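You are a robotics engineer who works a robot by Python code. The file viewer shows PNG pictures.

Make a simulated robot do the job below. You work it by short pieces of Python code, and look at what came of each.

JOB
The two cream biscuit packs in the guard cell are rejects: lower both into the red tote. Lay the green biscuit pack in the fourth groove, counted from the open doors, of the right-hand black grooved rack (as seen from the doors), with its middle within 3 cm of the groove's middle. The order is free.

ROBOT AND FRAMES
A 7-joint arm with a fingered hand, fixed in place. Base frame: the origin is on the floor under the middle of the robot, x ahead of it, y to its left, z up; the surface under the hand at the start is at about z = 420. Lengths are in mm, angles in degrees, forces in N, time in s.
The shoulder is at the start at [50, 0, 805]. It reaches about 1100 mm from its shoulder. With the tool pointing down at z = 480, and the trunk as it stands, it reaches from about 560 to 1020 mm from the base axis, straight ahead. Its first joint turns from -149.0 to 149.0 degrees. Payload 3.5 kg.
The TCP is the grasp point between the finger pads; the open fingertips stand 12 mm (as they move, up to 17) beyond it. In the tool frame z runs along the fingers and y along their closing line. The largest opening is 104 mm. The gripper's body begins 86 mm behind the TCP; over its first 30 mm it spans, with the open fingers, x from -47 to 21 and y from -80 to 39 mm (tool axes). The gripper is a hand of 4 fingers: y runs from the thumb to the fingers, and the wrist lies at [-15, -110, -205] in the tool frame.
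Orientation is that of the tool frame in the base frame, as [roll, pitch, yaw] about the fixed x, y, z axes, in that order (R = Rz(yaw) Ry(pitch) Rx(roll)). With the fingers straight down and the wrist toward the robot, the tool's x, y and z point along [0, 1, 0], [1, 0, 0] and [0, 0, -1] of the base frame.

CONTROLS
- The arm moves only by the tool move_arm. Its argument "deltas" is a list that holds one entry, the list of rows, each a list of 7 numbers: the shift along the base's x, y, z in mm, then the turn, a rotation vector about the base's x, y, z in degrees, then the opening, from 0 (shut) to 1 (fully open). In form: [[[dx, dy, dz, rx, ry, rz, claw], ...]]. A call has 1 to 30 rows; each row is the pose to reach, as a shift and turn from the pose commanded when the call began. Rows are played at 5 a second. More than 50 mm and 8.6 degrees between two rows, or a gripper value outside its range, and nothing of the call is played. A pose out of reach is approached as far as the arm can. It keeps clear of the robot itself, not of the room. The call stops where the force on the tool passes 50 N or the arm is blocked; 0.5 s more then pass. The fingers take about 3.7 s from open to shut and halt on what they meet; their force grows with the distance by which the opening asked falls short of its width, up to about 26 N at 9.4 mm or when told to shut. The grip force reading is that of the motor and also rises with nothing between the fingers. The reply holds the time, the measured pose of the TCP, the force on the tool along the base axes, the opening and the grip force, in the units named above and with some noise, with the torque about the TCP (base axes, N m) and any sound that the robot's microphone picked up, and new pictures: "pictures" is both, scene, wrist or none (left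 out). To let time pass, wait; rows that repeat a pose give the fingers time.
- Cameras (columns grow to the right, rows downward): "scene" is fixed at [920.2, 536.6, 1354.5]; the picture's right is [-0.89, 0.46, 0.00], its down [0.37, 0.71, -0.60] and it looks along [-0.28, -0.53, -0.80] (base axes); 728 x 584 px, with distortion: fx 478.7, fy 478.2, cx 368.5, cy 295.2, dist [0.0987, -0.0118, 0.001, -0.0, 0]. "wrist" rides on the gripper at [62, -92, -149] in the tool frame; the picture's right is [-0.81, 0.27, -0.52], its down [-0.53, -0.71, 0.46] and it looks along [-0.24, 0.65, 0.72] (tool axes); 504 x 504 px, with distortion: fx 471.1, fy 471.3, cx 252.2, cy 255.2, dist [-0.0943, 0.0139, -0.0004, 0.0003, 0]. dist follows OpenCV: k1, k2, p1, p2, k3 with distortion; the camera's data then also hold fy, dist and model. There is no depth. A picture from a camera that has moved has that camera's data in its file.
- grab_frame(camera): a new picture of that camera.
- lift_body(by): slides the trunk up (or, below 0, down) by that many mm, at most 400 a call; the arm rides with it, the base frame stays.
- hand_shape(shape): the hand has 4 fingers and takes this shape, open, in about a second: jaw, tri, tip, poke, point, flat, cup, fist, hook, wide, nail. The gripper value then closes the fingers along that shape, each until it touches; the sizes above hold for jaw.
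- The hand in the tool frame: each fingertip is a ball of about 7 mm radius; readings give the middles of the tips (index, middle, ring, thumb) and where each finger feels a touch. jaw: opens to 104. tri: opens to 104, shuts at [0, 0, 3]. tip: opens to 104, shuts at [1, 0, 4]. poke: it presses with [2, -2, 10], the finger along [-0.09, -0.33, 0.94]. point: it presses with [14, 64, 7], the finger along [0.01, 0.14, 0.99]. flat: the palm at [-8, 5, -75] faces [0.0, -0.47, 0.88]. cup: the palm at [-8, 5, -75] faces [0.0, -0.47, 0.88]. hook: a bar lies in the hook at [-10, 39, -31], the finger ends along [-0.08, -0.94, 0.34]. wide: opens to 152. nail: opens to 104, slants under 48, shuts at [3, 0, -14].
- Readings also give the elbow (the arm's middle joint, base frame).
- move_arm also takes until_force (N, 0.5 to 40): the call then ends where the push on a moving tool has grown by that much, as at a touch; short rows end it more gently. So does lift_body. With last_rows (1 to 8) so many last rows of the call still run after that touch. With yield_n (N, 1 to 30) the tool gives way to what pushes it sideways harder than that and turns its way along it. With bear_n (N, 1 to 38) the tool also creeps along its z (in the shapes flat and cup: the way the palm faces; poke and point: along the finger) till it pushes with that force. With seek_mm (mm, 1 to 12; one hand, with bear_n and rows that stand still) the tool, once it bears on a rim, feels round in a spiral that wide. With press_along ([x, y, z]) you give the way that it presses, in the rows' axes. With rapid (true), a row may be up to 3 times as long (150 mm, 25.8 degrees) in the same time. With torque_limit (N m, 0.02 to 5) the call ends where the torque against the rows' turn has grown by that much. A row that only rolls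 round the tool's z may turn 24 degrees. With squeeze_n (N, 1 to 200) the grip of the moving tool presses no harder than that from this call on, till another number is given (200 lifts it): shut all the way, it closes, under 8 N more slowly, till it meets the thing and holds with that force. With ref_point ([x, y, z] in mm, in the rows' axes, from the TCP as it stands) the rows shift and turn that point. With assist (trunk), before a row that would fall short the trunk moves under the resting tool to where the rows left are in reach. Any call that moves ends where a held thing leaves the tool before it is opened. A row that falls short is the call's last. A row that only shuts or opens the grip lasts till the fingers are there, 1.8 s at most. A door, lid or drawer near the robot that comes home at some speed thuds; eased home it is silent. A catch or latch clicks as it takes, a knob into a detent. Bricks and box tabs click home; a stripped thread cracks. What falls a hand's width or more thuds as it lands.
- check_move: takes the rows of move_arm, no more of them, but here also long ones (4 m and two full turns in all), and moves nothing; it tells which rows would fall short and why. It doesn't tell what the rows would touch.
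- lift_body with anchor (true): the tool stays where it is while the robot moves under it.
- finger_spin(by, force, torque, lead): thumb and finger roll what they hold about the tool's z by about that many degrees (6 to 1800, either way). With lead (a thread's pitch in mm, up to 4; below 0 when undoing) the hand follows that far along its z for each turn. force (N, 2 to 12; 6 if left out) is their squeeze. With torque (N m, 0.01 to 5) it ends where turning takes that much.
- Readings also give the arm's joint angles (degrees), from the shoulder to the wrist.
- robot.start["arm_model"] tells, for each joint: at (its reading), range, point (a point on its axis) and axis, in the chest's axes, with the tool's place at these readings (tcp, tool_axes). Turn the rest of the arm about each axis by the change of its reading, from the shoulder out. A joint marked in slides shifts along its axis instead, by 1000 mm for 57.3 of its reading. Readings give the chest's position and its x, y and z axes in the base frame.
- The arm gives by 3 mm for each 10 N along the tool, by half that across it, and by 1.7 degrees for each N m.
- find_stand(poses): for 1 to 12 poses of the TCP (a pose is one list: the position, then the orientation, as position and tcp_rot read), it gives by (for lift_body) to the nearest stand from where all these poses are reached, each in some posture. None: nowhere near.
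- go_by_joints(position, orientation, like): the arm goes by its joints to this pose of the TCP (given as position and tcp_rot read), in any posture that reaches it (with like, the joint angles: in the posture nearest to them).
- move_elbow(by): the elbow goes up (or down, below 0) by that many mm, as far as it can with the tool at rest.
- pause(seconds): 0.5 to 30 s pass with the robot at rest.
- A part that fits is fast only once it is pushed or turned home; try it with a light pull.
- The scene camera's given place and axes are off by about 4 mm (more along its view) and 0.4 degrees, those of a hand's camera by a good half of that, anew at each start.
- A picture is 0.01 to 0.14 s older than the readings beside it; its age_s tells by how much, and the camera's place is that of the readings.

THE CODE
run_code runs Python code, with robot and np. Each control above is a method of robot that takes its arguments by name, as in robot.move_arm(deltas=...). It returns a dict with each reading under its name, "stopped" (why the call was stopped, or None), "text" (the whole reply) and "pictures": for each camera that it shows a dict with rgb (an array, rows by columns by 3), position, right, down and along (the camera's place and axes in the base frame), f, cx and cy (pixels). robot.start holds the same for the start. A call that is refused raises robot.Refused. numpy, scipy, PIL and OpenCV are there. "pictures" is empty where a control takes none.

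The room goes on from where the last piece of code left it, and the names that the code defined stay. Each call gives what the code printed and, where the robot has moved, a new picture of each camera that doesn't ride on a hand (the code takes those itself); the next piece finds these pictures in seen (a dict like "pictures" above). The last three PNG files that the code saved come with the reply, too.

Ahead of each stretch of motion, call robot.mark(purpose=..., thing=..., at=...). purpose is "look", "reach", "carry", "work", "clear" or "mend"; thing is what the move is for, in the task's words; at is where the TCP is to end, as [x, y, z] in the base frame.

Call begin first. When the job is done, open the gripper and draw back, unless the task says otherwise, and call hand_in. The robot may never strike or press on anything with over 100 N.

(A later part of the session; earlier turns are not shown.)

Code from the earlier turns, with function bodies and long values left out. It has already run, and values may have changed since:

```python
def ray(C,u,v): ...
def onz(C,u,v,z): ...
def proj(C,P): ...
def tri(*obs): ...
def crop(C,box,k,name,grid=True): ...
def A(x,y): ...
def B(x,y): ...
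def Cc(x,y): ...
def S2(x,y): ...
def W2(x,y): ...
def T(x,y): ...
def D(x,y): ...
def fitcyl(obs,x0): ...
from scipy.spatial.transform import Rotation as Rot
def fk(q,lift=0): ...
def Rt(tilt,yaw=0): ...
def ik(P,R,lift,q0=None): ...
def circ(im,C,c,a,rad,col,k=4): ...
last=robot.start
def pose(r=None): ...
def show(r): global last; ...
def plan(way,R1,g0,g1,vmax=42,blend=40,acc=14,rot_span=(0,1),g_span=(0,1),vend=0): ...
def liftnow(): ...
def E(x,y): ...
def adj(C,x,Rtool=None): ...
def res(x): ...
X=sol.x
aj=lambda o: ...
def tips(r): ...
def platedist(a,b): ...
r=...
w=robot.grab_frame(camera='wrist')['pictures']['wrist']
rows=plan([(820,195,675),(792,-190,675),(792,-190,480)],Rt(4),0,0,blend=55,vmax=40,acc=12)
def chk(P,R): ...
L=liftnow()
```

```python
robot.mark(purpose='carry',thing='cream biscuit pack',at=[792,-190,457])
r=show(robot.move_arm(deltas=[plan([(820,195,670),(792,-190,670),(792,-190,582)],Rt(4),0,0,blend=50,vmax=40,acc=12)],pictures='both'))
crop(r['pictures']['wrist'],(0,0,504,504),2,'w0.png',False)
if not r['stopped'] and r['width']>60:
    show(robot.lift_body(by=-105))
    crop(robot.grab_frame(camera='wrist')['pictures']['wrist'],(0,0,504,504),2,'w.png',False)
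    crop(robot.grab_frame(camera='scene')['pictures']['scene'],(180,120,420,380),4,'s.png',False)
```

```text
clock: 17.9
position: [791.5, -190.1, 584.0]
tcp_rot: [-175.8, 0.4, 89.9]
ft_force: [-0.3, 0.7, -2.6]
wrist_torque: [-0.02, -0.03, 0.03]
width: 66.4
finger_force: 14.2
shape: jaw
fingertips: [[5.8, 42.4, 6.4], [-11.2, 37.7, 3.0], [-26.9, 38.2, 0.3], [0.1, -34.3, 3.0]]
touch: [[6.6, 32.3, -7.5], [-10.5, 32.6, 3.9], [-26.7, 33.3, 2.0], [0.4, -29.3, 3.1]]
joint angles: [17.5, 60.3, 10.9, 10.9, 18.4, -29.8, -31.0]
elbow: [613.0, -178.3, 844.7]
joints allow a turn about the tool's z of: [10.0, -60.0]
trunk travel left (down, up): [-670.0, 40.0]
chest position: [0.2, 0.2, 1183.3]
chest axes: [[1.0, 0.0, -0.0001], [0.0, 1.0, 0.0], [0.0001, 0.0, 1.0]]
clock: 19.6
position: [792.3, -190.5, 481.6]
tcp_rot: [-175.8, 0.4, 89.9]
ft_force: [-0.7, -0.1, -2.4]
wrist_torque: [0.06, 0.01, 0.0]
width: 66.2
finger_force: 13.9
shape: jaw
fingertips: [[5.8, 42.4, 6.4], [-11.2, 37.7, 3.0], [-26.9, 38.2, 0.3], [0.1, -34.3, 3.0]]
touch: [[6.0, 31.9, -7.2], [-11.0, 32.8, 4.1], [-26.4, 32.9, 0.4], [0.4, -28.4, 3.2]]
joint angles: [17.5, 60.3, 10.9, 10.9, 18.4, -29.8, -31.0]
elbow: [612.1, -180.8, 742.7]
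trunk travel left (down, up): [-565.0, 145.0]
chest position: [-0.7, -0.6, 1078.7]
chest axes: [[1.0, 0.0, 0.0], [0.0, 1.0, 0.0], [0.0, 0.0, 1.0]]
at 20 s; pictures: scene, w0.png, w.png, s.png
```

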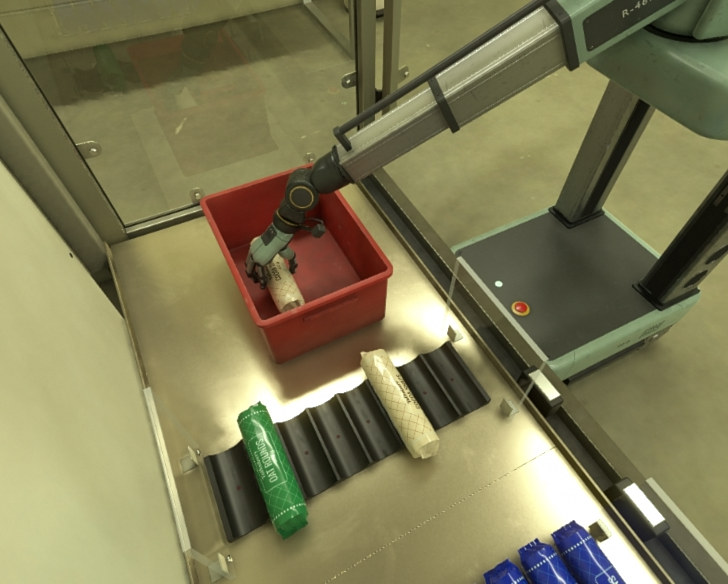

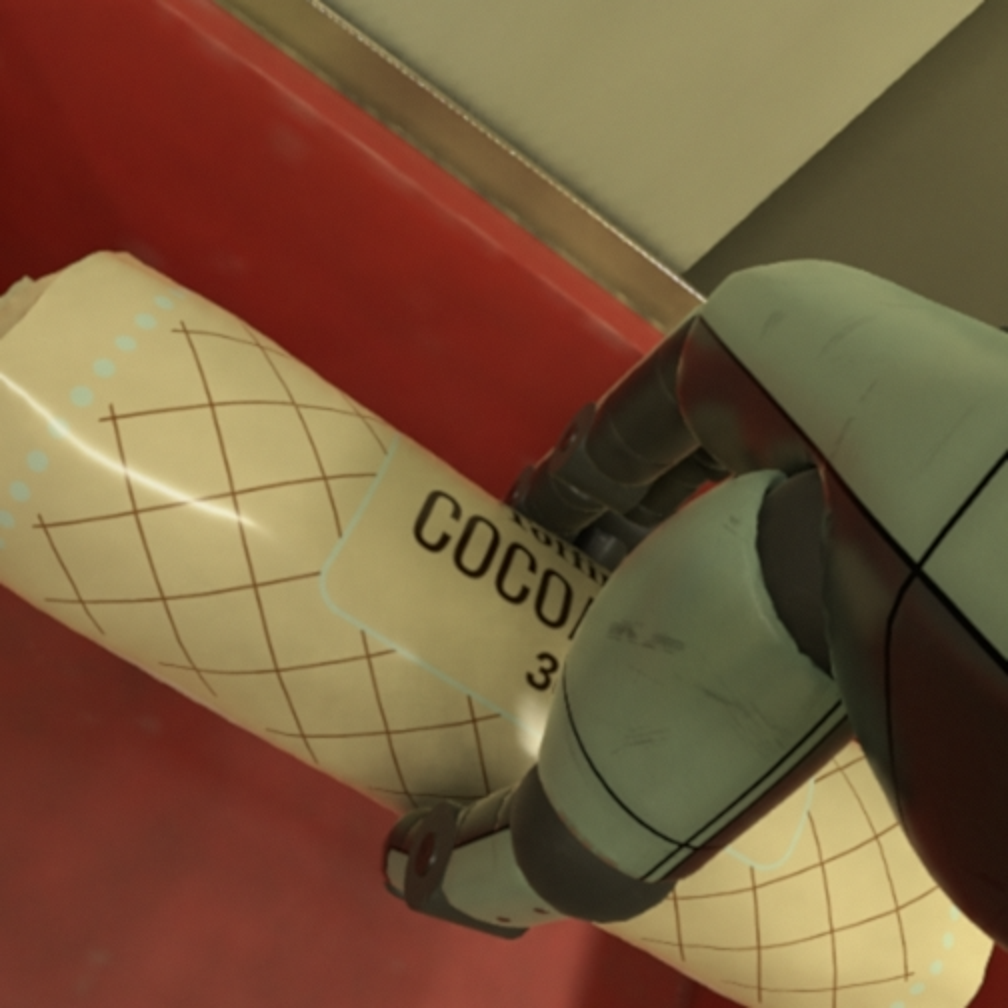

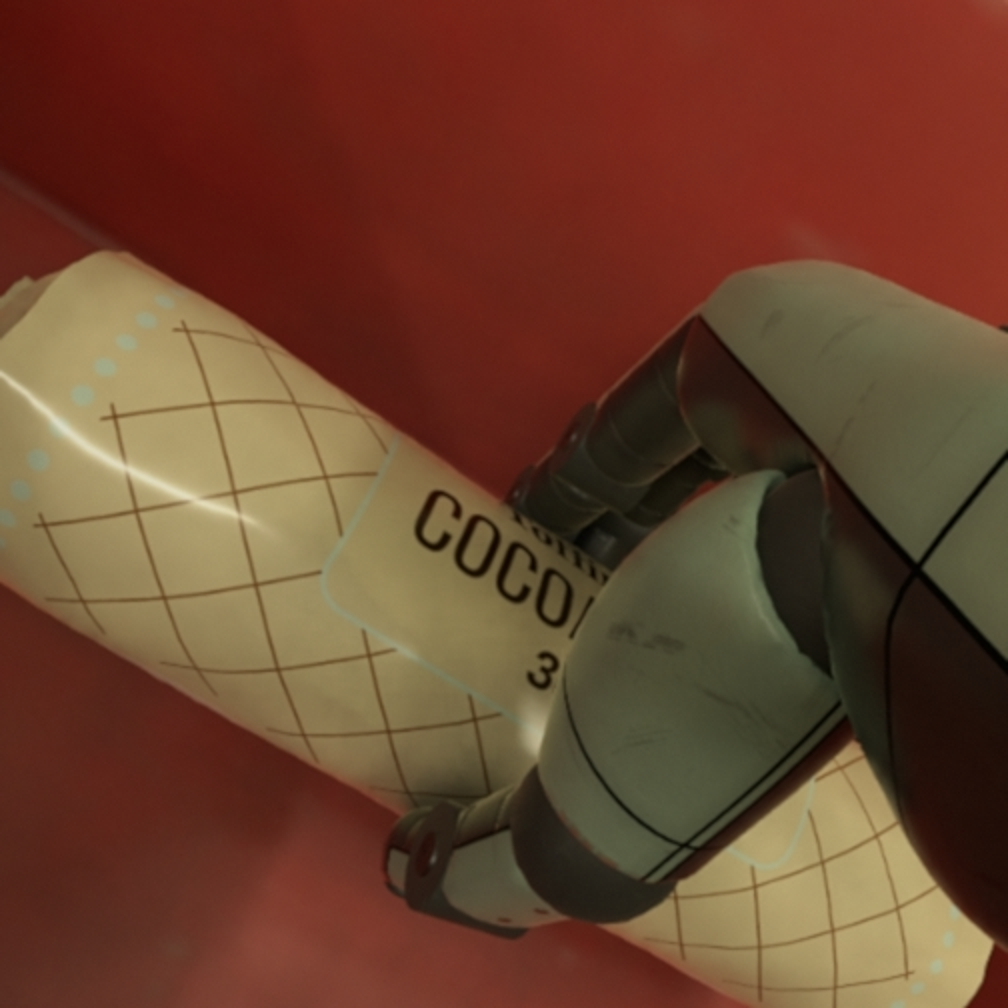

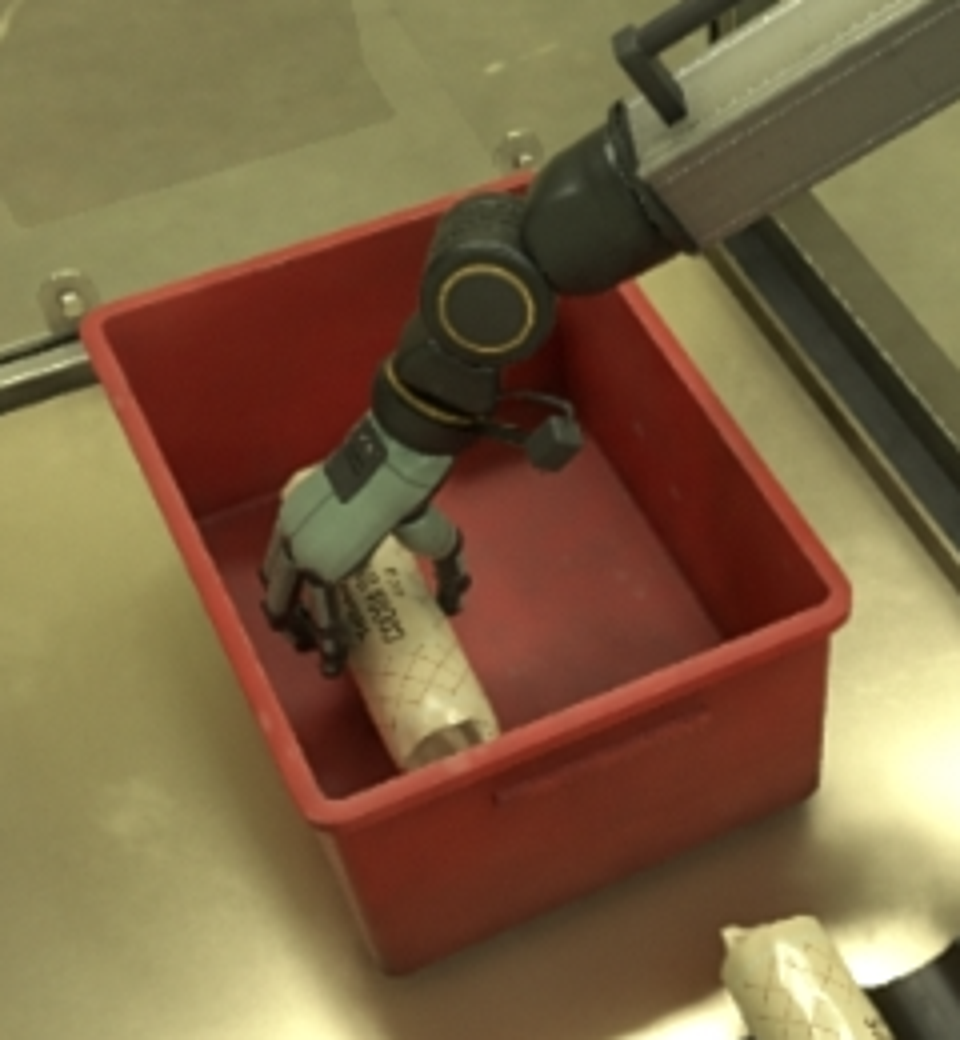

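```python
rows=[[min(3,i),0,-z,0,0,0,0] for i,z in enumerate([5,10,15,18,21,24,27,30,33,36],1)]
r=show(robot.move_arm(deltas=[rows],until_force=2.5,pictures='wrist'))
crop(r['pictures']['wrist'],(0,0,504,504),2,'w.png',False)
```

```text
clock: 21.6
position: [794.3, -191.0, 458.0]
tcp_rot: [-175.8, 0.4, 89.9]
ft_force: [-0.4, 0.6, -1.8]
wrist_torque: [0.0, -0.01, -0.03]
width: 66.2
finger_force: 14.2
shape: jaw
fingertips: [[4.6, 42.3, 6.9], [-11.2, 37.7, 3.0], [-27.6, 38.4, -0.9], [-0.6, -34.5, 2.4]]
touch: [[6.2, 32.0, -7.7], [-11.1, 33.7, 3.9], [-26.7, 32.8, 0.5], [-0.1, -29.0, 3.4]]
joint angles: [17.4, 59.0, 11.3, 11.3, 19.1, -28.5, -31.8]
elbow: [616.3, -176.9, 722.6]
joints allow a turn about the tool's z of: [10.0, -50.0]
trunk travel left (down, up): [-566.0, 144.0]
chest position: [-0.7, -0.6, 1078.8]
chest axes: [[1.0, 0.0, 0.0], [0.0, 1.0, -0.0001], [0.0, 0.0001, 1.0]]
stopped in row 8: the force on the tool changed by as much as was asked; the commanded pose now lies on the row's line, as far along as the tool got
STOPPED stopped in row 8: the force on the tool changed by as much as was asked; the commanded pose now lies on the row's line, as far along as the tool got
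at 22 s; pictures: scene, w.png
```

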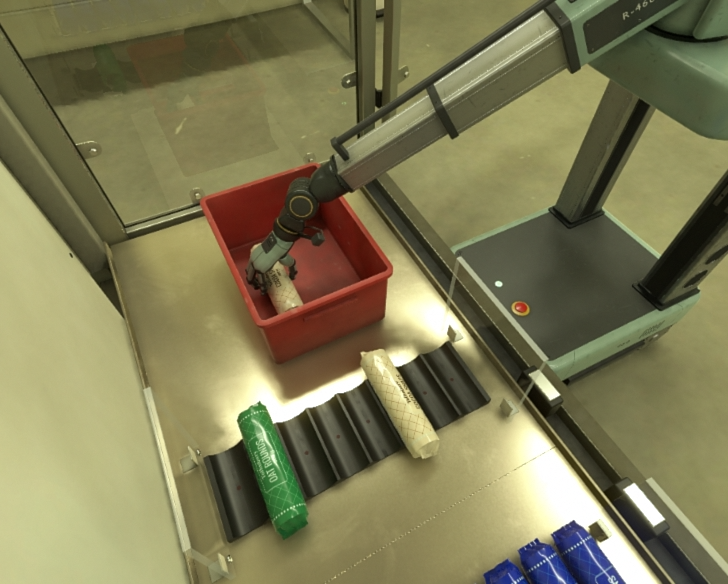

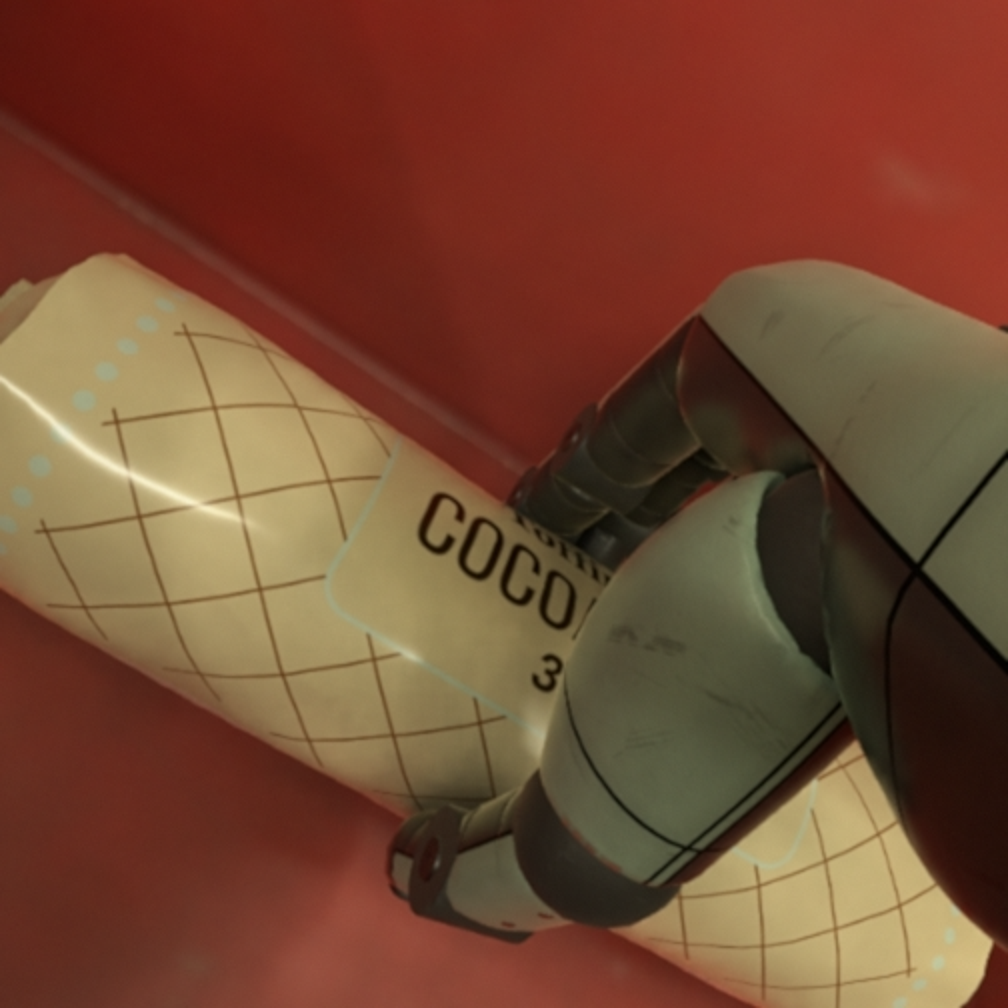

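```python
robot.mark(purpose='clear',thing='cream biscuit pack',at=[792,-190,640])
r=show(robot.move_arm(deltas=[[[0,0,0,0,0,0,.84]]],pictures='wrist'))
crop(r['pictures']['wrist'],(0,0,504,504),2,'w0.png',False)
if r['width']>80 and not r.get('touch'):
    robot.mark(purpose='reach',thing='second cream biscuit pack',at=[692,209,530])
    rows=plan([(790,-190,655),(694,209,655),(692,209,530)],Rt(13),.84,.88,blend=65,vmax=46,rot_span=(.25,.8),g_span=(.3,.6))
    c=robot.check_move(deltas=[rows])['text'];print(c)
    if c.startswith('every'):
        r=show(robot.move_arm(deltas=[rows],pictures='both'));r2=r
        W2c=r['pictures']['wrist']
        crop(W2c,(0,0,504,504),2,'w.png');crop(r['pictures']['scene'],(180,140,620,500),3,'s.png',False)
```

```text
clock: 23.1
position: [794.2, -191.0, 458.3]
tcp_rot: [-175.8, 0.4, 89.9]
ft_force: [-0.5, 0.3, 1.1]
mean force: [-0.09, -0.13, -0.43]
wrist_torque: [-0.01, 0.01, 0.01]
width: 91.0
finger_force: 0.0
shape: jaw
fingertips: [[6.3, 56.1, 4.4], [-10.2, 49.8, 4.2], [-26.9, 50.7, 0.9], [-0.2, -52.6, 3.3]]
joint angles: [17.4, 59.0, 11.3, 11.3, 19.0, -28.5, -31.7]
elbow: [616.3, -176.9, 722.6]
joints allow a turn about the tool's z of: [10.0, -50.0]
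trunk travel left (down, up): [-566.0, 144.0]
chest position: [-0.9, -0.6, 1078.9]
chest axes: [[1.0, 0.0, 0.0002], [0.0, 1.0, -0.0001], [-0.0002, 0.0001, 1.0]]
every row is in reach
fingertips at the last pose, as now bent (base frame): [[746.0, 216.0, 513.0], [740.0, 199.0, 514.0], [742.0, 183.0, 517.0], [641.0, 209.0, 538.0]]
clock: 27.2
position: [692.4, 209.6, 530.8]
tcp_rot: [-167.3, -0.3, 90.1]
ft_force: [0.8, -0.2, 0.0]
wrist_torque: [-0.01, 0.02, 0.01]
width: 90.7
finger_force: 0.1
shape: jaw
fingertips: [[5.4, 52.8, 4.5], [-10.5, 51.6, 3.9], [-27.8, 52.6, 0.8], [0.5, -52.8, 2.6]]
joint angles: [-18.4, 62.0, 8.4, 8.4, -11.3, -39.2, 25.7]
elbow: [545.9, 164.1, 804.0]
joints allow a turn about the tool's z of: [120.0, -130.0]
trunk travel left (down, up): [-566.0, 144.0]
chest position: [-0.1, 0.9, 1080.0]
chest axes: [[1.0, 0.0001, 0.0003], [-0.0001, 1.0, -0.0007], [-0.0003, 0.0007, 1.0]]
at 27 s; pictures: scene, w0.png, w.png, s.png
```

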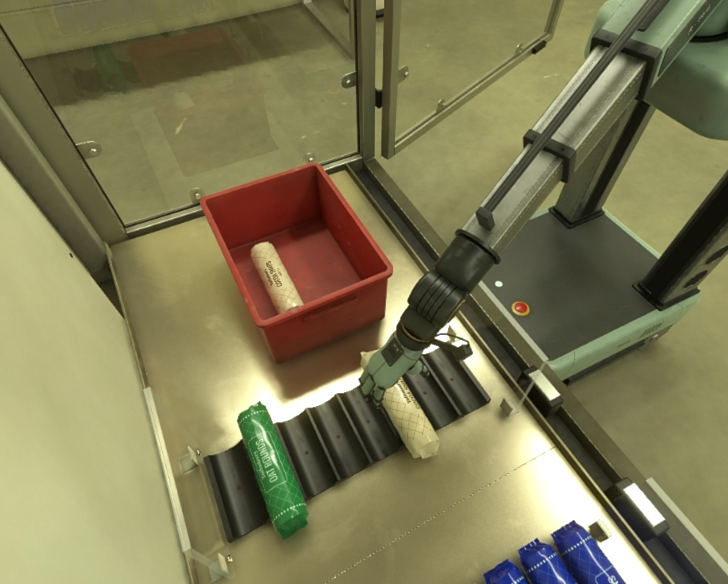

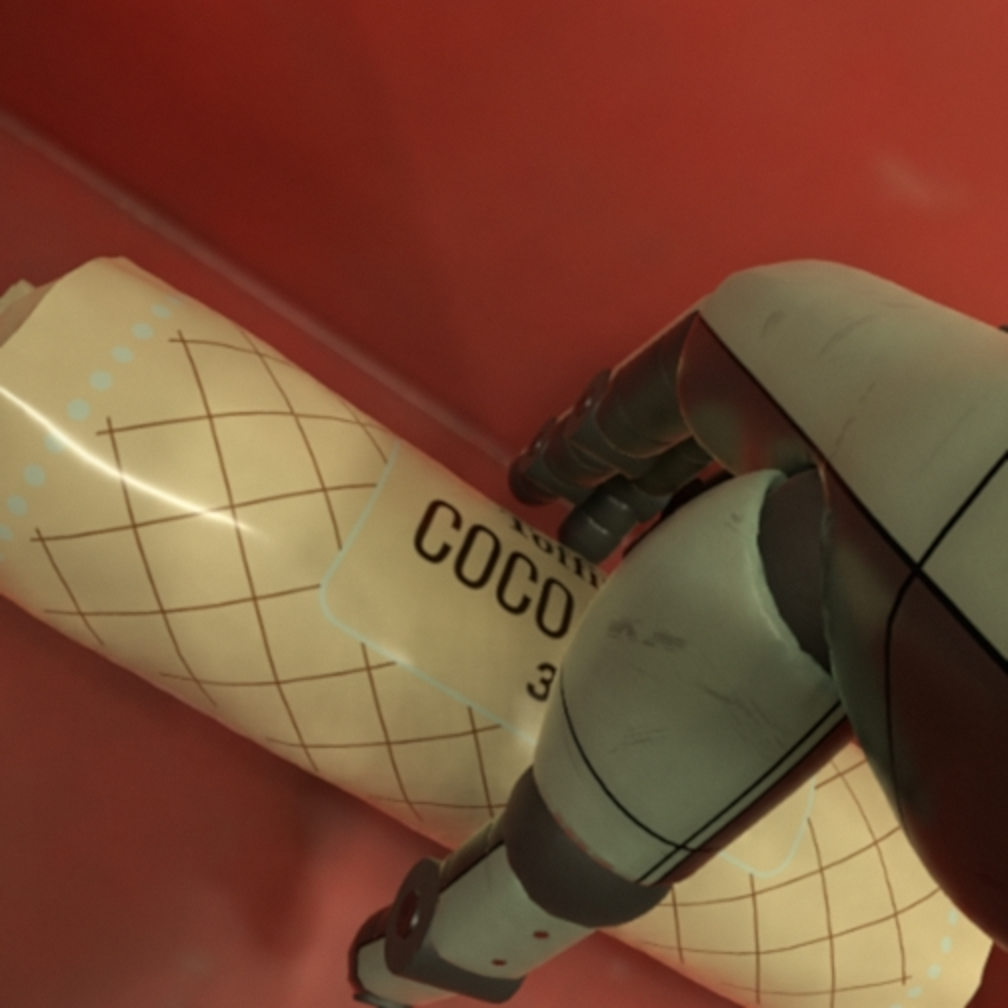

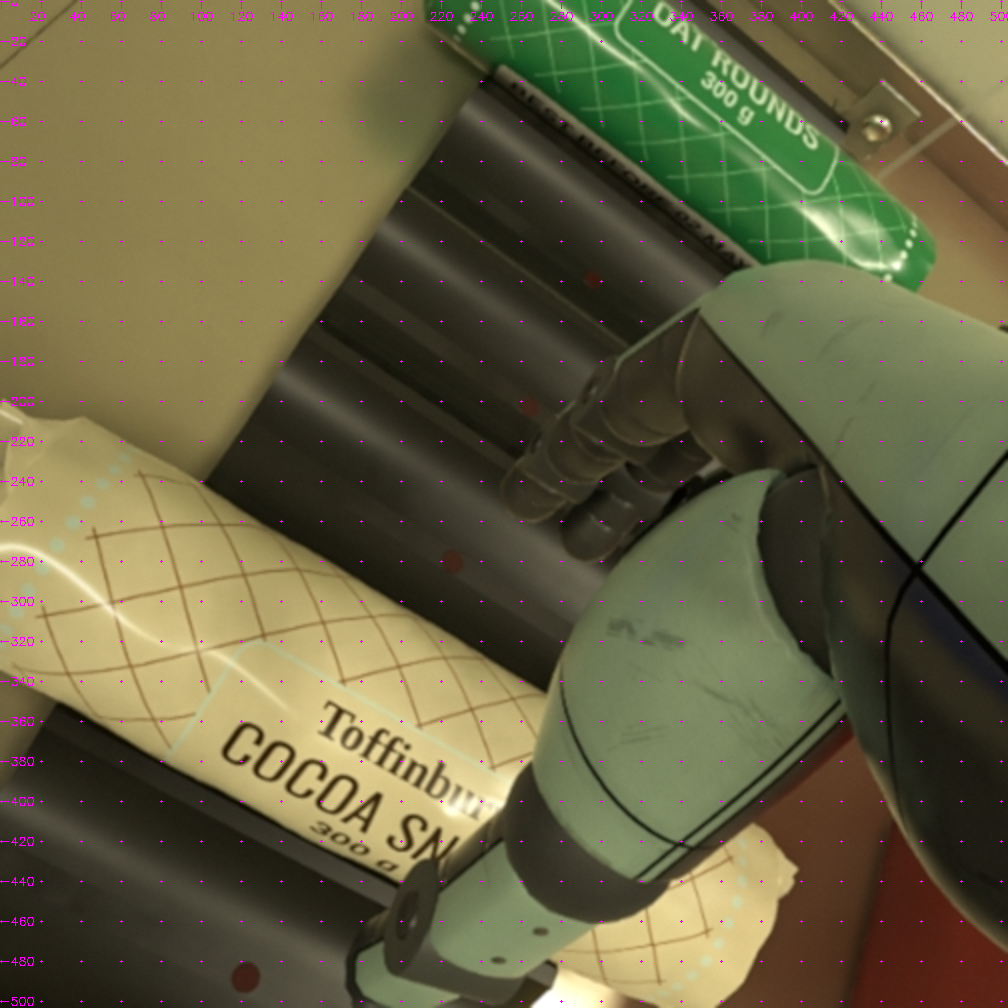

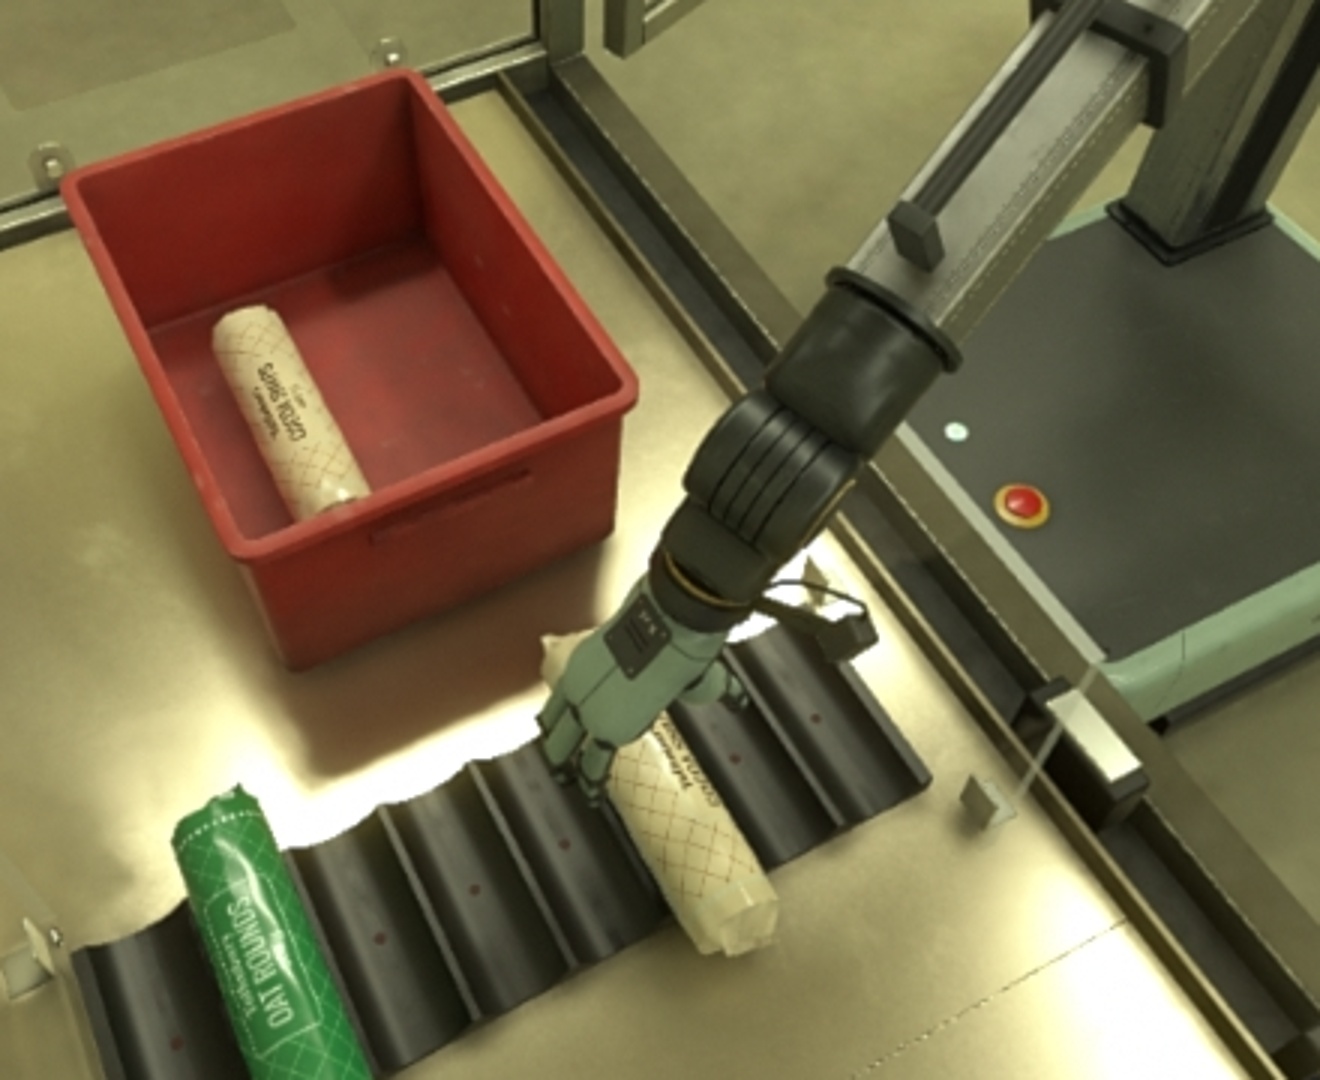

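```python
Wa=adj(W2c,X,pose(r2)[1])
d2,d4=onz(Wa,245/2-.5,977/2-.5,426),onz(Wa,453/2-.5,561/2-.5,426);print(d2,d4)
if abs((d2[0]+d4[0])/2-691)<5:
    robot.mark(purpose='reach',thing='second cream biscuit pack',at=[690.5,209.6,460.5])
    rows=[[-2*min(1,z/30),0,-z,0,0,0,.88] for z in (14,28,42,56,70)]
    r=show(robot.move_arm(deltas=[rows],until_force=5,pictures='wrist'))
    crop(r['pictures']['wrist'],(0,0,504,504),2,'w0.png',False)
    if not r['stopped']:
        r=show(robot.move_arm(deltas=[[[0,0,0,0,0,0,0]]],squeeze_n=14,pictures='both'))
        crop(r['pictures']['wrist'],(0,0,504,504),2,'w.png',False);crop(r['pictures']['scene'],(330,220,570,480),4,'s.png',False)
```

```text
[623.64926105 203.46053128 426.        ] [757.99017546 203.42372972 426.        ]
clock: 30.5
position: [689.7, 209.8, 459.5]
tcp_rot: [-167.3, -0.3, 90.1]
ft_force: [0.4, 1.0, 0.1]
wrist_torque: [0.0, 0.02, 0.0]
width: 90.7
finger_force: 0.2
shape: jaw
fingertips: [[5.4, 52.8, 4.5], [-10.5, 51.6, 3.9], [-27.8, 52.6, 0.8], [0.5, -52.8, 2.6]]
joint angles: [-18.5, 57.0, 9.3, 9.3, -12.8, -34.3, 27.5]
elbow: [547.5, 166.0, 739.8]
joints allow a turn about the tool's z of: [100.0, -110.0]
trunk travel left (down, up): [-566.0, 144.0]
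chest position: [-0.1, 0.9, 1080.0]
chest axes: [[1.0, 0.0, 0.0003], [0.0, 1.0, -0.0007], [-0.0003, 0.0007, 1.0]]
clock: 32.8
position: [691.7, 209.9, 460.5]
tcp_rot: [-167.6, -0.3, 90.2]
ft_force: [3.4, 0.4, 1.4]
mean force: [1.21, 0.0, 0.32]
wrist_torque: [-0.04, -0.16, 0.03]
width: 58.2
finger_force: 13.8
shape: jaw
fingertips: [[6.1, 38.3, 3.2], [-11.5, 39.9, 3.5], [-28.5, 38.3, 0.3], [1.1, -34.0, 3.2]]
touch: [[6.0, 34.3, 4.4], [-12.7, 39.2, 11.9], [-27.9, 33.1, 0.0], [-0.9, -29.4, 3.5]]
joint angles: [-18.5, 57.0, 9.3, 9.3, -12.9, -34.1, 27.6]
elbow: [547.5, 166.0, 739.8]
joints allow a turn about the tool's z of: [100.0, -110.0]
trunk travel left (down, up): [-566.0, 144.0]
chest position: [0.0, 0.8, 1080.0]
chest axes: [[1.0, 0.0, 0.0002], [0.0, 1.0, -0.0007], [-0.0002, 0.0007, 1.0]]
at 33 s; pictures: scene, w0.png, w.png, s.png
```

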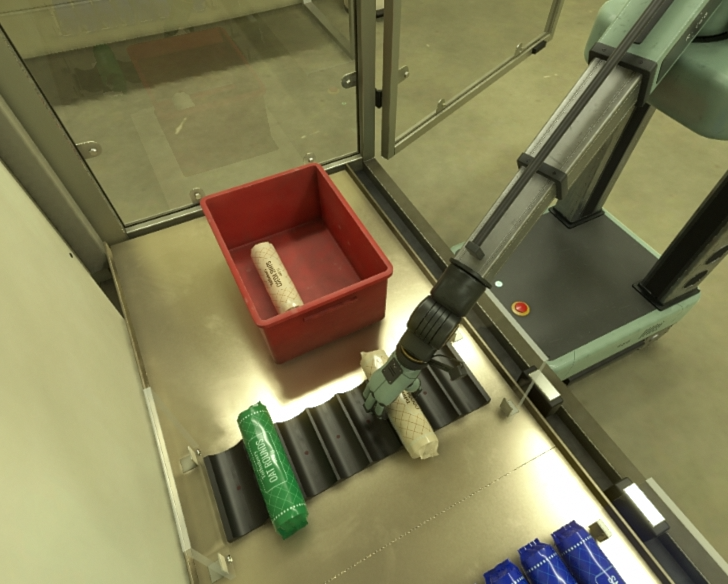

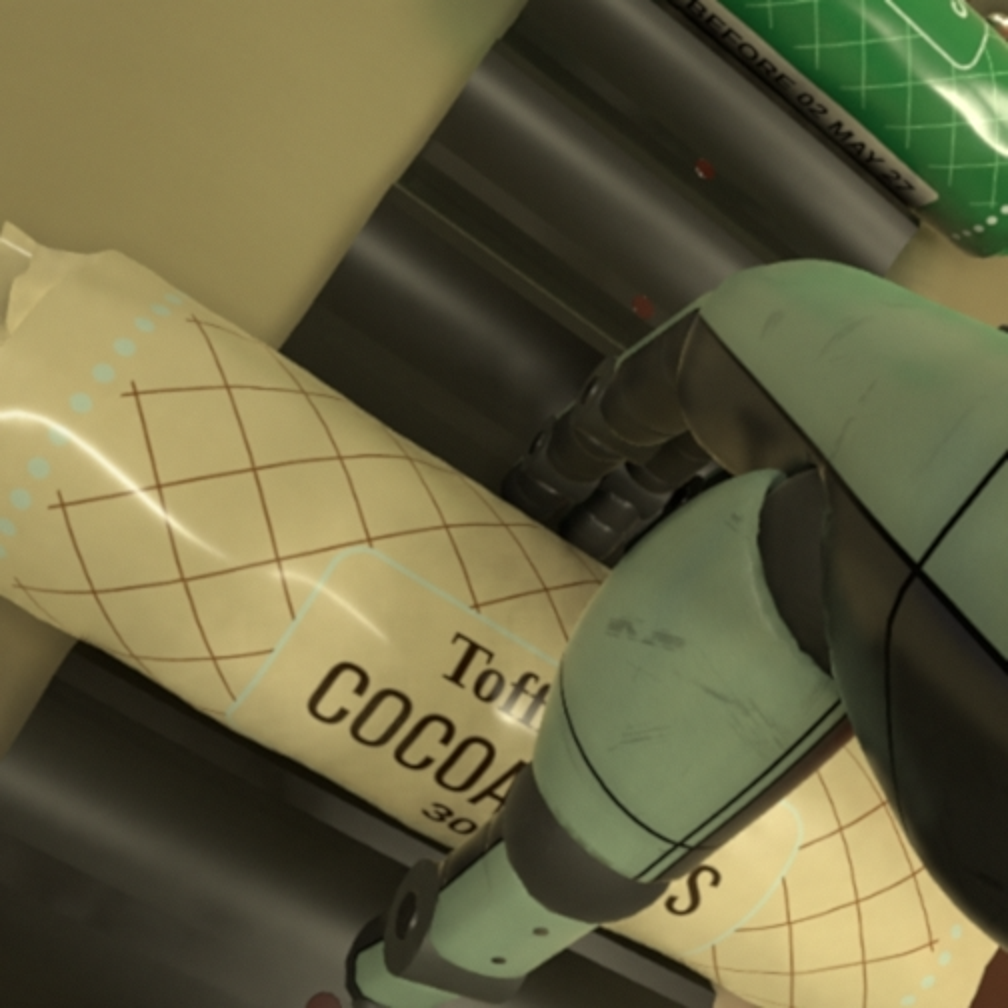

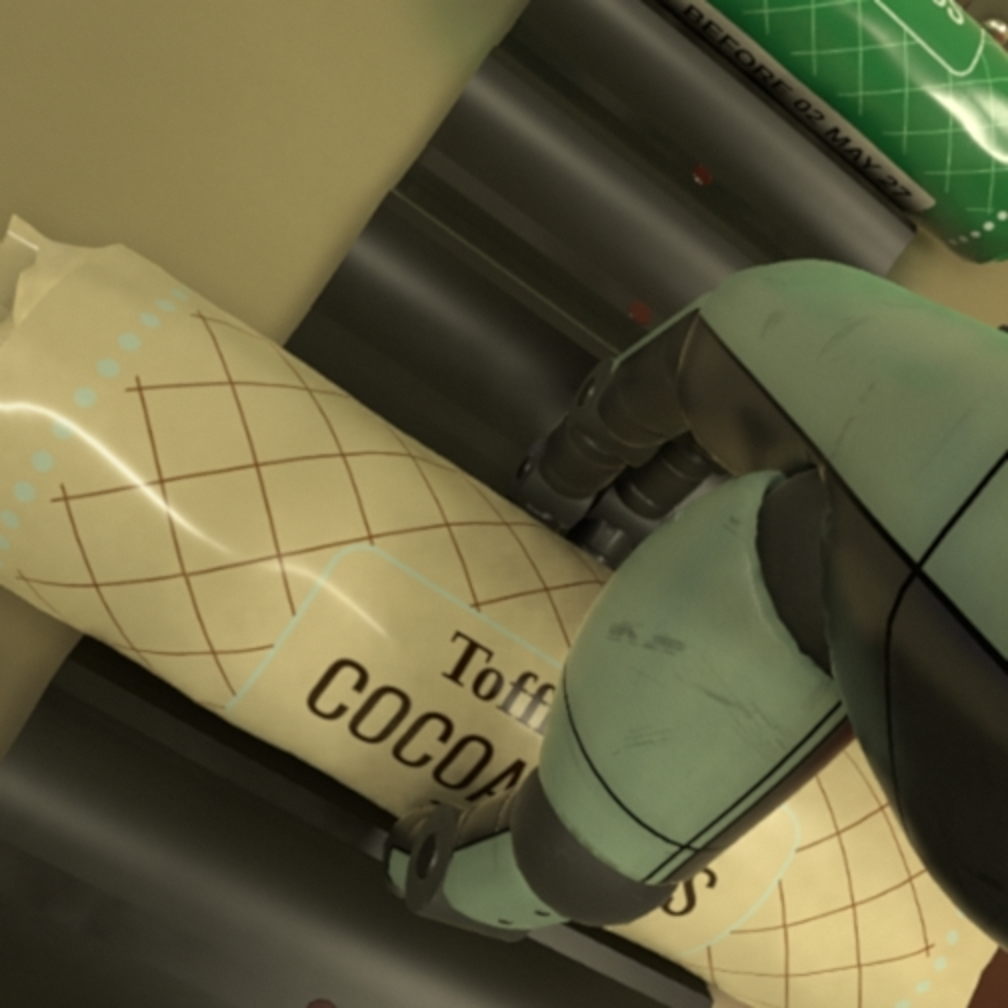

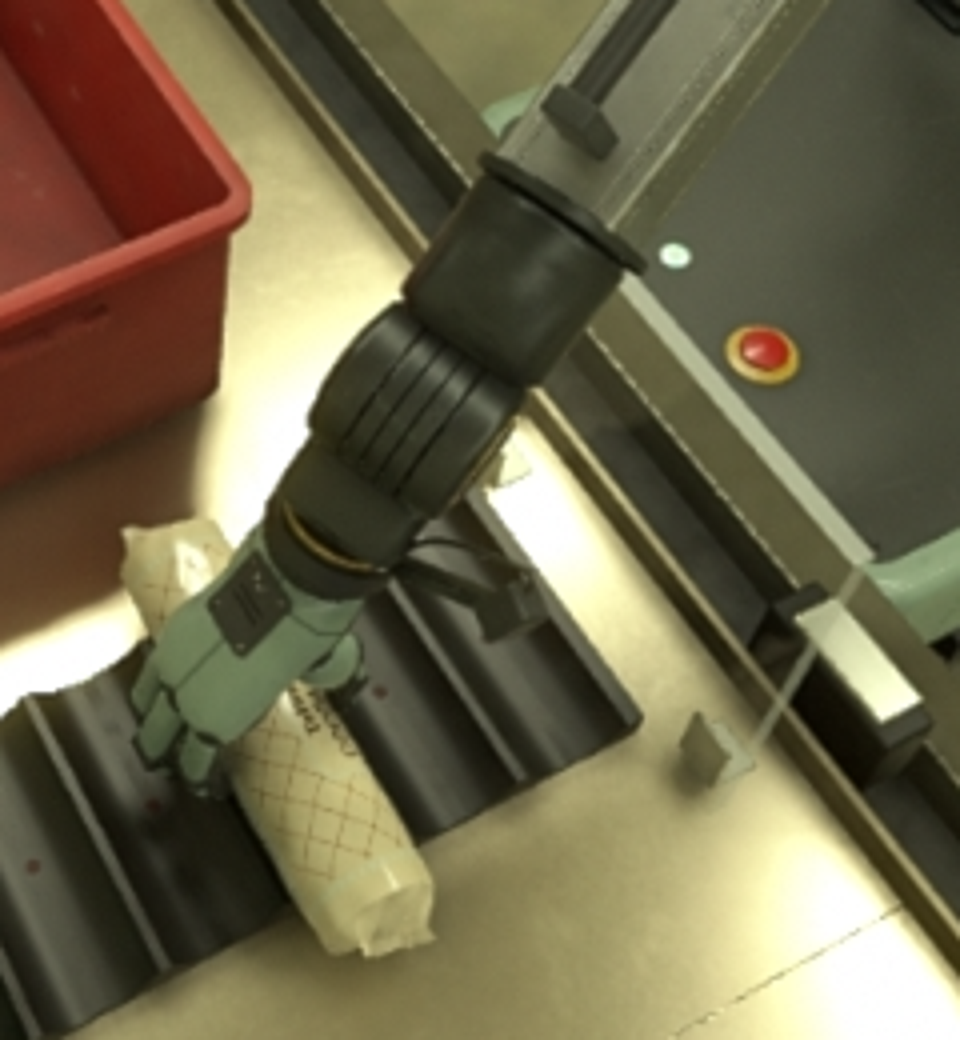

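```python
robot.mark(purpose='carry',thing='second cream biscuit pack',at=[693,-190,458])
rows=plan([(693,209,670),(695,-190,670),(693,-190,476)],Rt(13),0,0,blend=55,vmax=42,acc=8)
c=robot.check_move(deltas=[rows])['text'];print(len(rows),c,chk((693,-190,450),Rt(13)))
if c.startswith('every'):
    r=show(robot.move_arm(deltas=[rows],pictures='both'))
    crop(r['pictures']['wrist'],(0,0,504,504),2,'w.png',False);crop(r['pictures']['scene'],(180,120,420,380),4,'s.png',False)
```

```text
24 every row is in reach
fingertips at the last pose, as now bent (base frame): [[728.0, -184.0, 462.0], [730.0, -201.0, 462.0], [730.0, -218.0, 466.0], [658.0, -189.0, 480.0]] every row is in reach
clock: 38.1
position: [691.0, -190.3, 475.7]
tcp_rot: [-166.9, 0.2, 90.1]
ft_force: [0.1, 0.1, -3.9]
wrist_torque: [0.01, 0.01, 0.0]
width: 57.5
finger_force: 14.1
shape: jaw
fingertips: [[6.1, 38.3, 3.2], [-11.4, 39.2, 3.2], [-27.0, 38.3, -0.2], [0.6, -34.0, 2.8]]
touch: [[5.9, 33.0, 3.3], [-11.6, 32.4, 3.5], [-27.4, 32.7, 0.4], [-0.2, -29.5, 2.6]]
joint angles: [19.4, 58.3, 9.3, 9.3, 13.1, -36.3, -28.6]
elbow: [550.5, -175.5, 749.9]
joints allow a turn about the tool's z of: [130.0, -90.0]
trunk travel left (down, up): [-566.0, 144.0]
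chest position: [-0.0, 0.5, 1079.6]
chest axes: [[1.0, 0.0, 0.0001], [0.0, 1.0, 0.0], [-0.0001, 0.0, 1.0]]
at 38 s; pictures: scene, w.png, s.png
```

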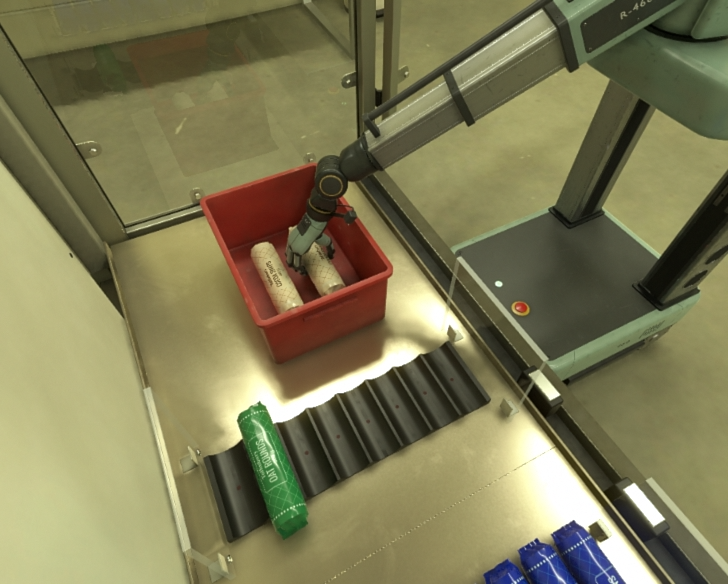

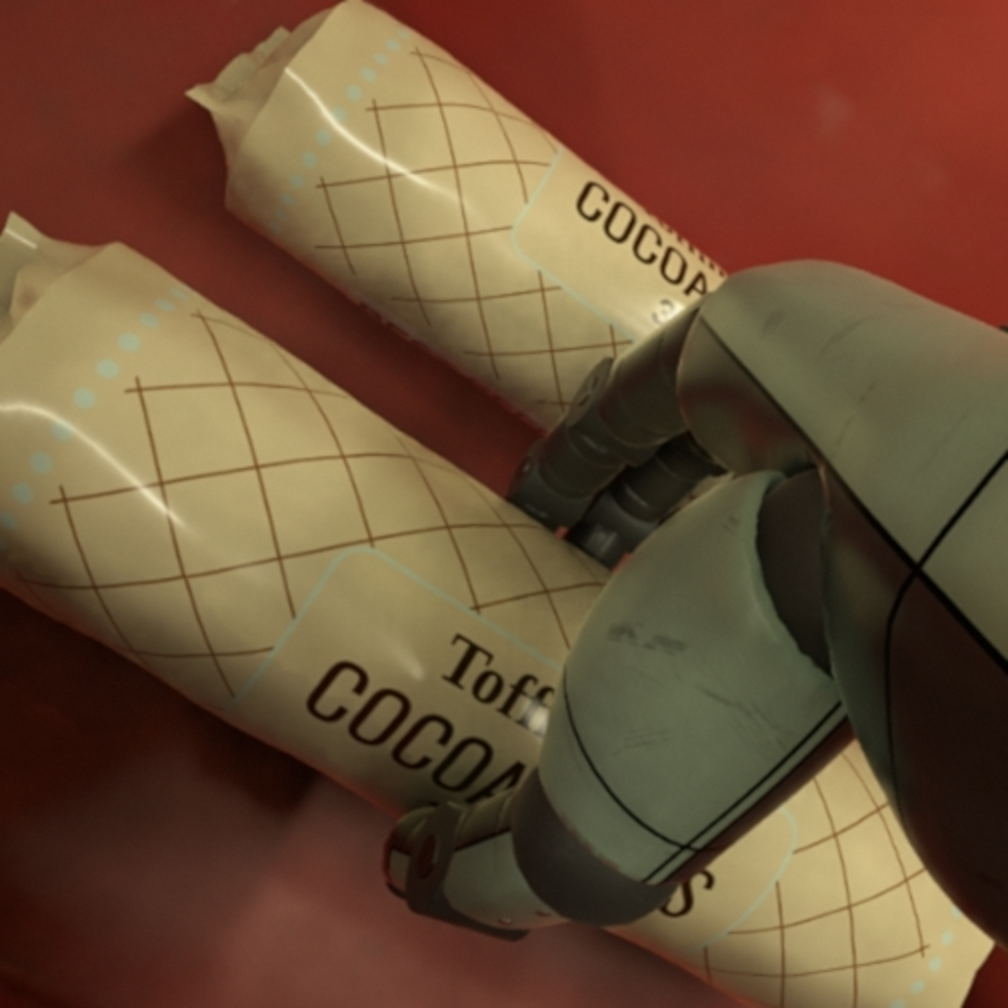

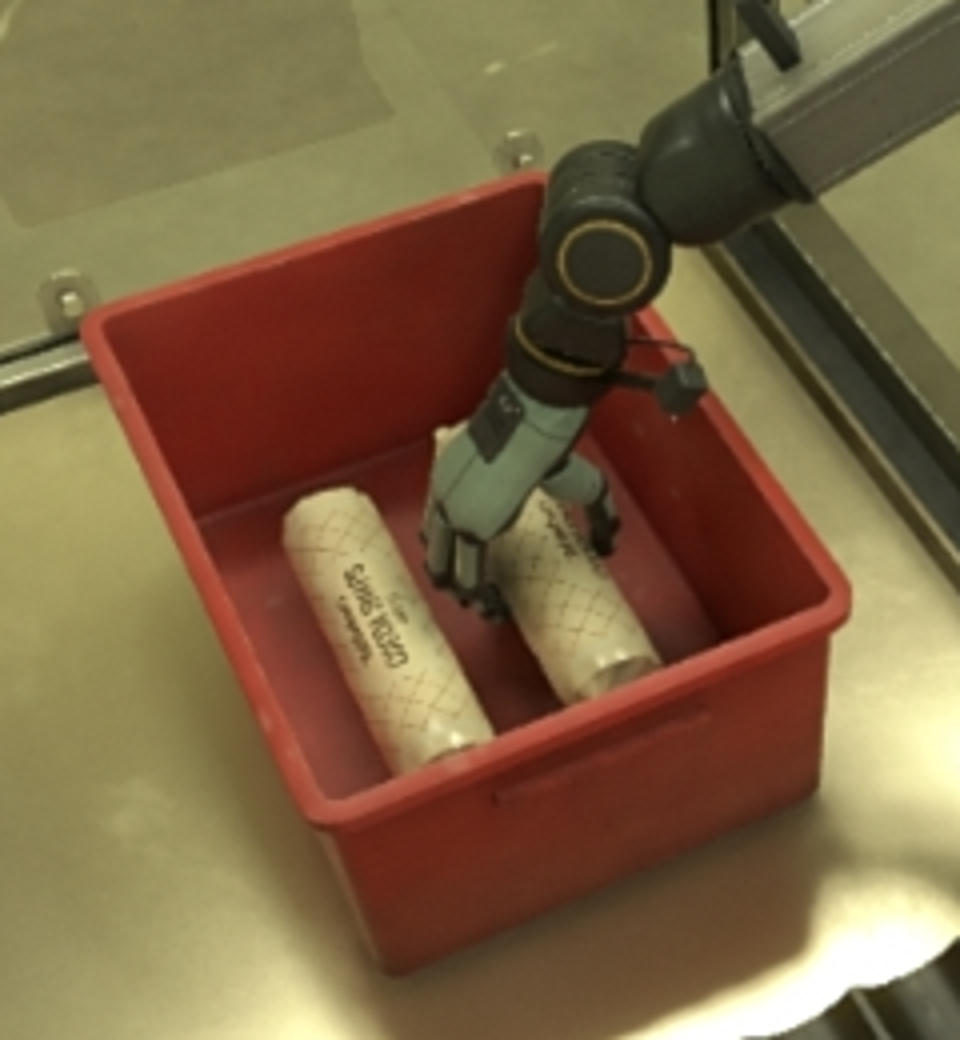

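```python
r=show(robot.move_arm(deltas=[[[0,0,-z,0,0,0,0] for z in (5,10,13,16,19,22,25,28)]],until_force=2.5))
if r['stopped'] and r['position'][2]<462:
    robot.mark(purpose='clear',thing='second cream biscuit pack',at=[695,-190,640])
    r=show(robot.move_arm(deltas=[[[0,0,0,0,0,0,.8]]],pictures='wrist'))
    crop(r['pictures']['wrist'],(0,0,504,504),2,'w.png',False)
L=liftnow()
for P,t in(((957,209,459),0),((957,209,459),-4),((757,209,459),8),((757,209,459),10)):
    for dl in (70,80,90,100):
        q=ik(np.array(P),Rt(t),L-dl,r2['joint angles']);_,_,pp,ax=fk(q,L-dl)
        print(P,t,round(L-dl),q[1:3].round(1),'plate',round(platedist(pp[1],pp[5])),chk(np.array(P)+[0,0,dl],Rt(t)))
```

```text
clock: 40.0
position: [691.7, -190.7, 458.6]
tcp_rot: [-166.9, 0.3, 90.2]
ft_force: [1.3, 0.2, -2.6]
wrist_torque: [-0.04, -0.03, 0.01]
width: 57.2
finger_force: 13.7
shape: jaw
fingertips: [[6.1, 38.3, 3.2], [-11.0, 38.9, 2.6], [-27.0, 38.3, -0.2], [0.6, -34.0, 2.8]]
touch: [[6.2, 32.9, 3.5], [-10.7, 33.3, 3.3], [-27.1, 33.5, -0.1], [0.0, -28.7, 2.6]]
joint angles: [19.4, 57.2, 9.5, 9.5, 13.3, -35.2, -29.0]
elbow: [551.7, -178.0, 737.6]
joints allow a turn about the tool's z of: [130.0, -80.0]
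trunk travel left (down, up): [-566.0, 144.0]
chest position: [-0.0, 0.6, 1079.5]
chest axes: [[1.0, 0.0, 0.0001], [0.0, 1.0, -0.0001], [-0.0001, 0.0001, 1.0]]
stopped in row 7: the force on the tool changed by as much as was asked; the commanded pose now lies on the row's line, as far along as the tool got
STOPPED stopped in row 7: the force on the tool changed by as much as was asked; the commanded pose now lies on the row's line, as far along as the tool got
clock: 41.5
position: [691.4, -190.6, 458.8]
tcp_rot: [-166.9, 0.3, 90.2]
ft_force: [-0.6, -0.3, -1.0]
mean force: [0.22, 0.29, -0.38]
wrist_torque: [0.01, 0.0, -0.01]
width: 83.2
finger_force: 0.1
shape: jaw
fingertips: [[5.6, 48.3, 3.3], [-10.8, 48.2, 3.8], [-26.7, 49.8, -0.6], [0.9, -49.9, 2.9]]
joint angles: [19.4, 57.2, 9.5, 9.5, 13.3, -35.2, -29.0]
elbow: [551.7, -178.0, 737.6]
joints allow a turn about the tool's z of: [130.0, -80.0]
trunk travel left (down, up): [-566.0, 144.0]
chest position: [-0.2, 0.6, 1079.6]
chest axes: [[1.0, 0.0, 0.0003], [0.0, 1.0, -0.0001], [-0.0003, 0.0001, 1.0]]
(957, 209, 459) 0 206 [67.1 14. ] plate 117 would fall short: row 1 (row 1: joint 3, 4 at its end (1 is at the shoulder); short by 34.0 mm and 1.0 degrees; the last pose is i
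(957, 209, 459) 0 196 [67.7 13.9] plate 113 would fall short: row 1 (row 1: joint 3, 4 at its end (1 is at the shoulder); short by 26.0 mm and 1.0 degrees; the last pose is i
(957, 209, 459) 0 186 [68.3 13.8] plate 110 would fall short: row 1 (row 1: joint 3, 4 at its end (1 is at the shoulder); short by 19.0 mm and 0.0 degrees; the last pose is i
(957, 209, 459) 0 176 [68.9 13.7] plate 106 would fall short: row 1 (row 1: joint 3, 4 at its end (1 is at the shoulder); short by 13.0 mm and 0.0 degrees; the last pose is i
(957, 209, 459) -4 206 [66.3 13.8] plate 108 would fall short: row 1 (row 1: joint 3, 4 at its end (1 is at the shoulder); short by 16.0 mm and 0.0 degrees; the last pose is i
(957, 209, 459) -4 196 [66.9 13.7] plate 105 would fall short: row 1 (row 1: joint 3, 4 at its end (1 is at the shoulder); short by 8.0 mm and 0.0 degrees; the last pose is in
(957, 209, 459) -4 186 [67.5 13.6] plate 102 every row is in reach
(957, 209, 459) -4 176 [68.1 13.4] plate 98 every row is in reach
(757, 209, 459) 8 206 [63.1  9.6] plate 73 every row is in reach
(757, 209, 459) 8 196 [63.8  9.5] plate 71 every row is in reach
(757, 209, 459) 8 186 [64.5  9.4] plate 69 every row is in reach
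(757, 209, 459) 8 176 [65.2  9.2] plate 67 every row is in reach
(757, 209, 459) 10 206 [63.6  9.8] plate 77 every row is in reach
(757, 209, 459) 10 196 [64.3  9.6] plate 75 every row is in reach
(757, 209, 459) 10 186 [65.   9.5] plate 73 every row is in reach
(757, 209, 459) 10 176 [65.7  9.4] plate 71 every row is in reach
at 42 s; pictures: scene, w.png
```

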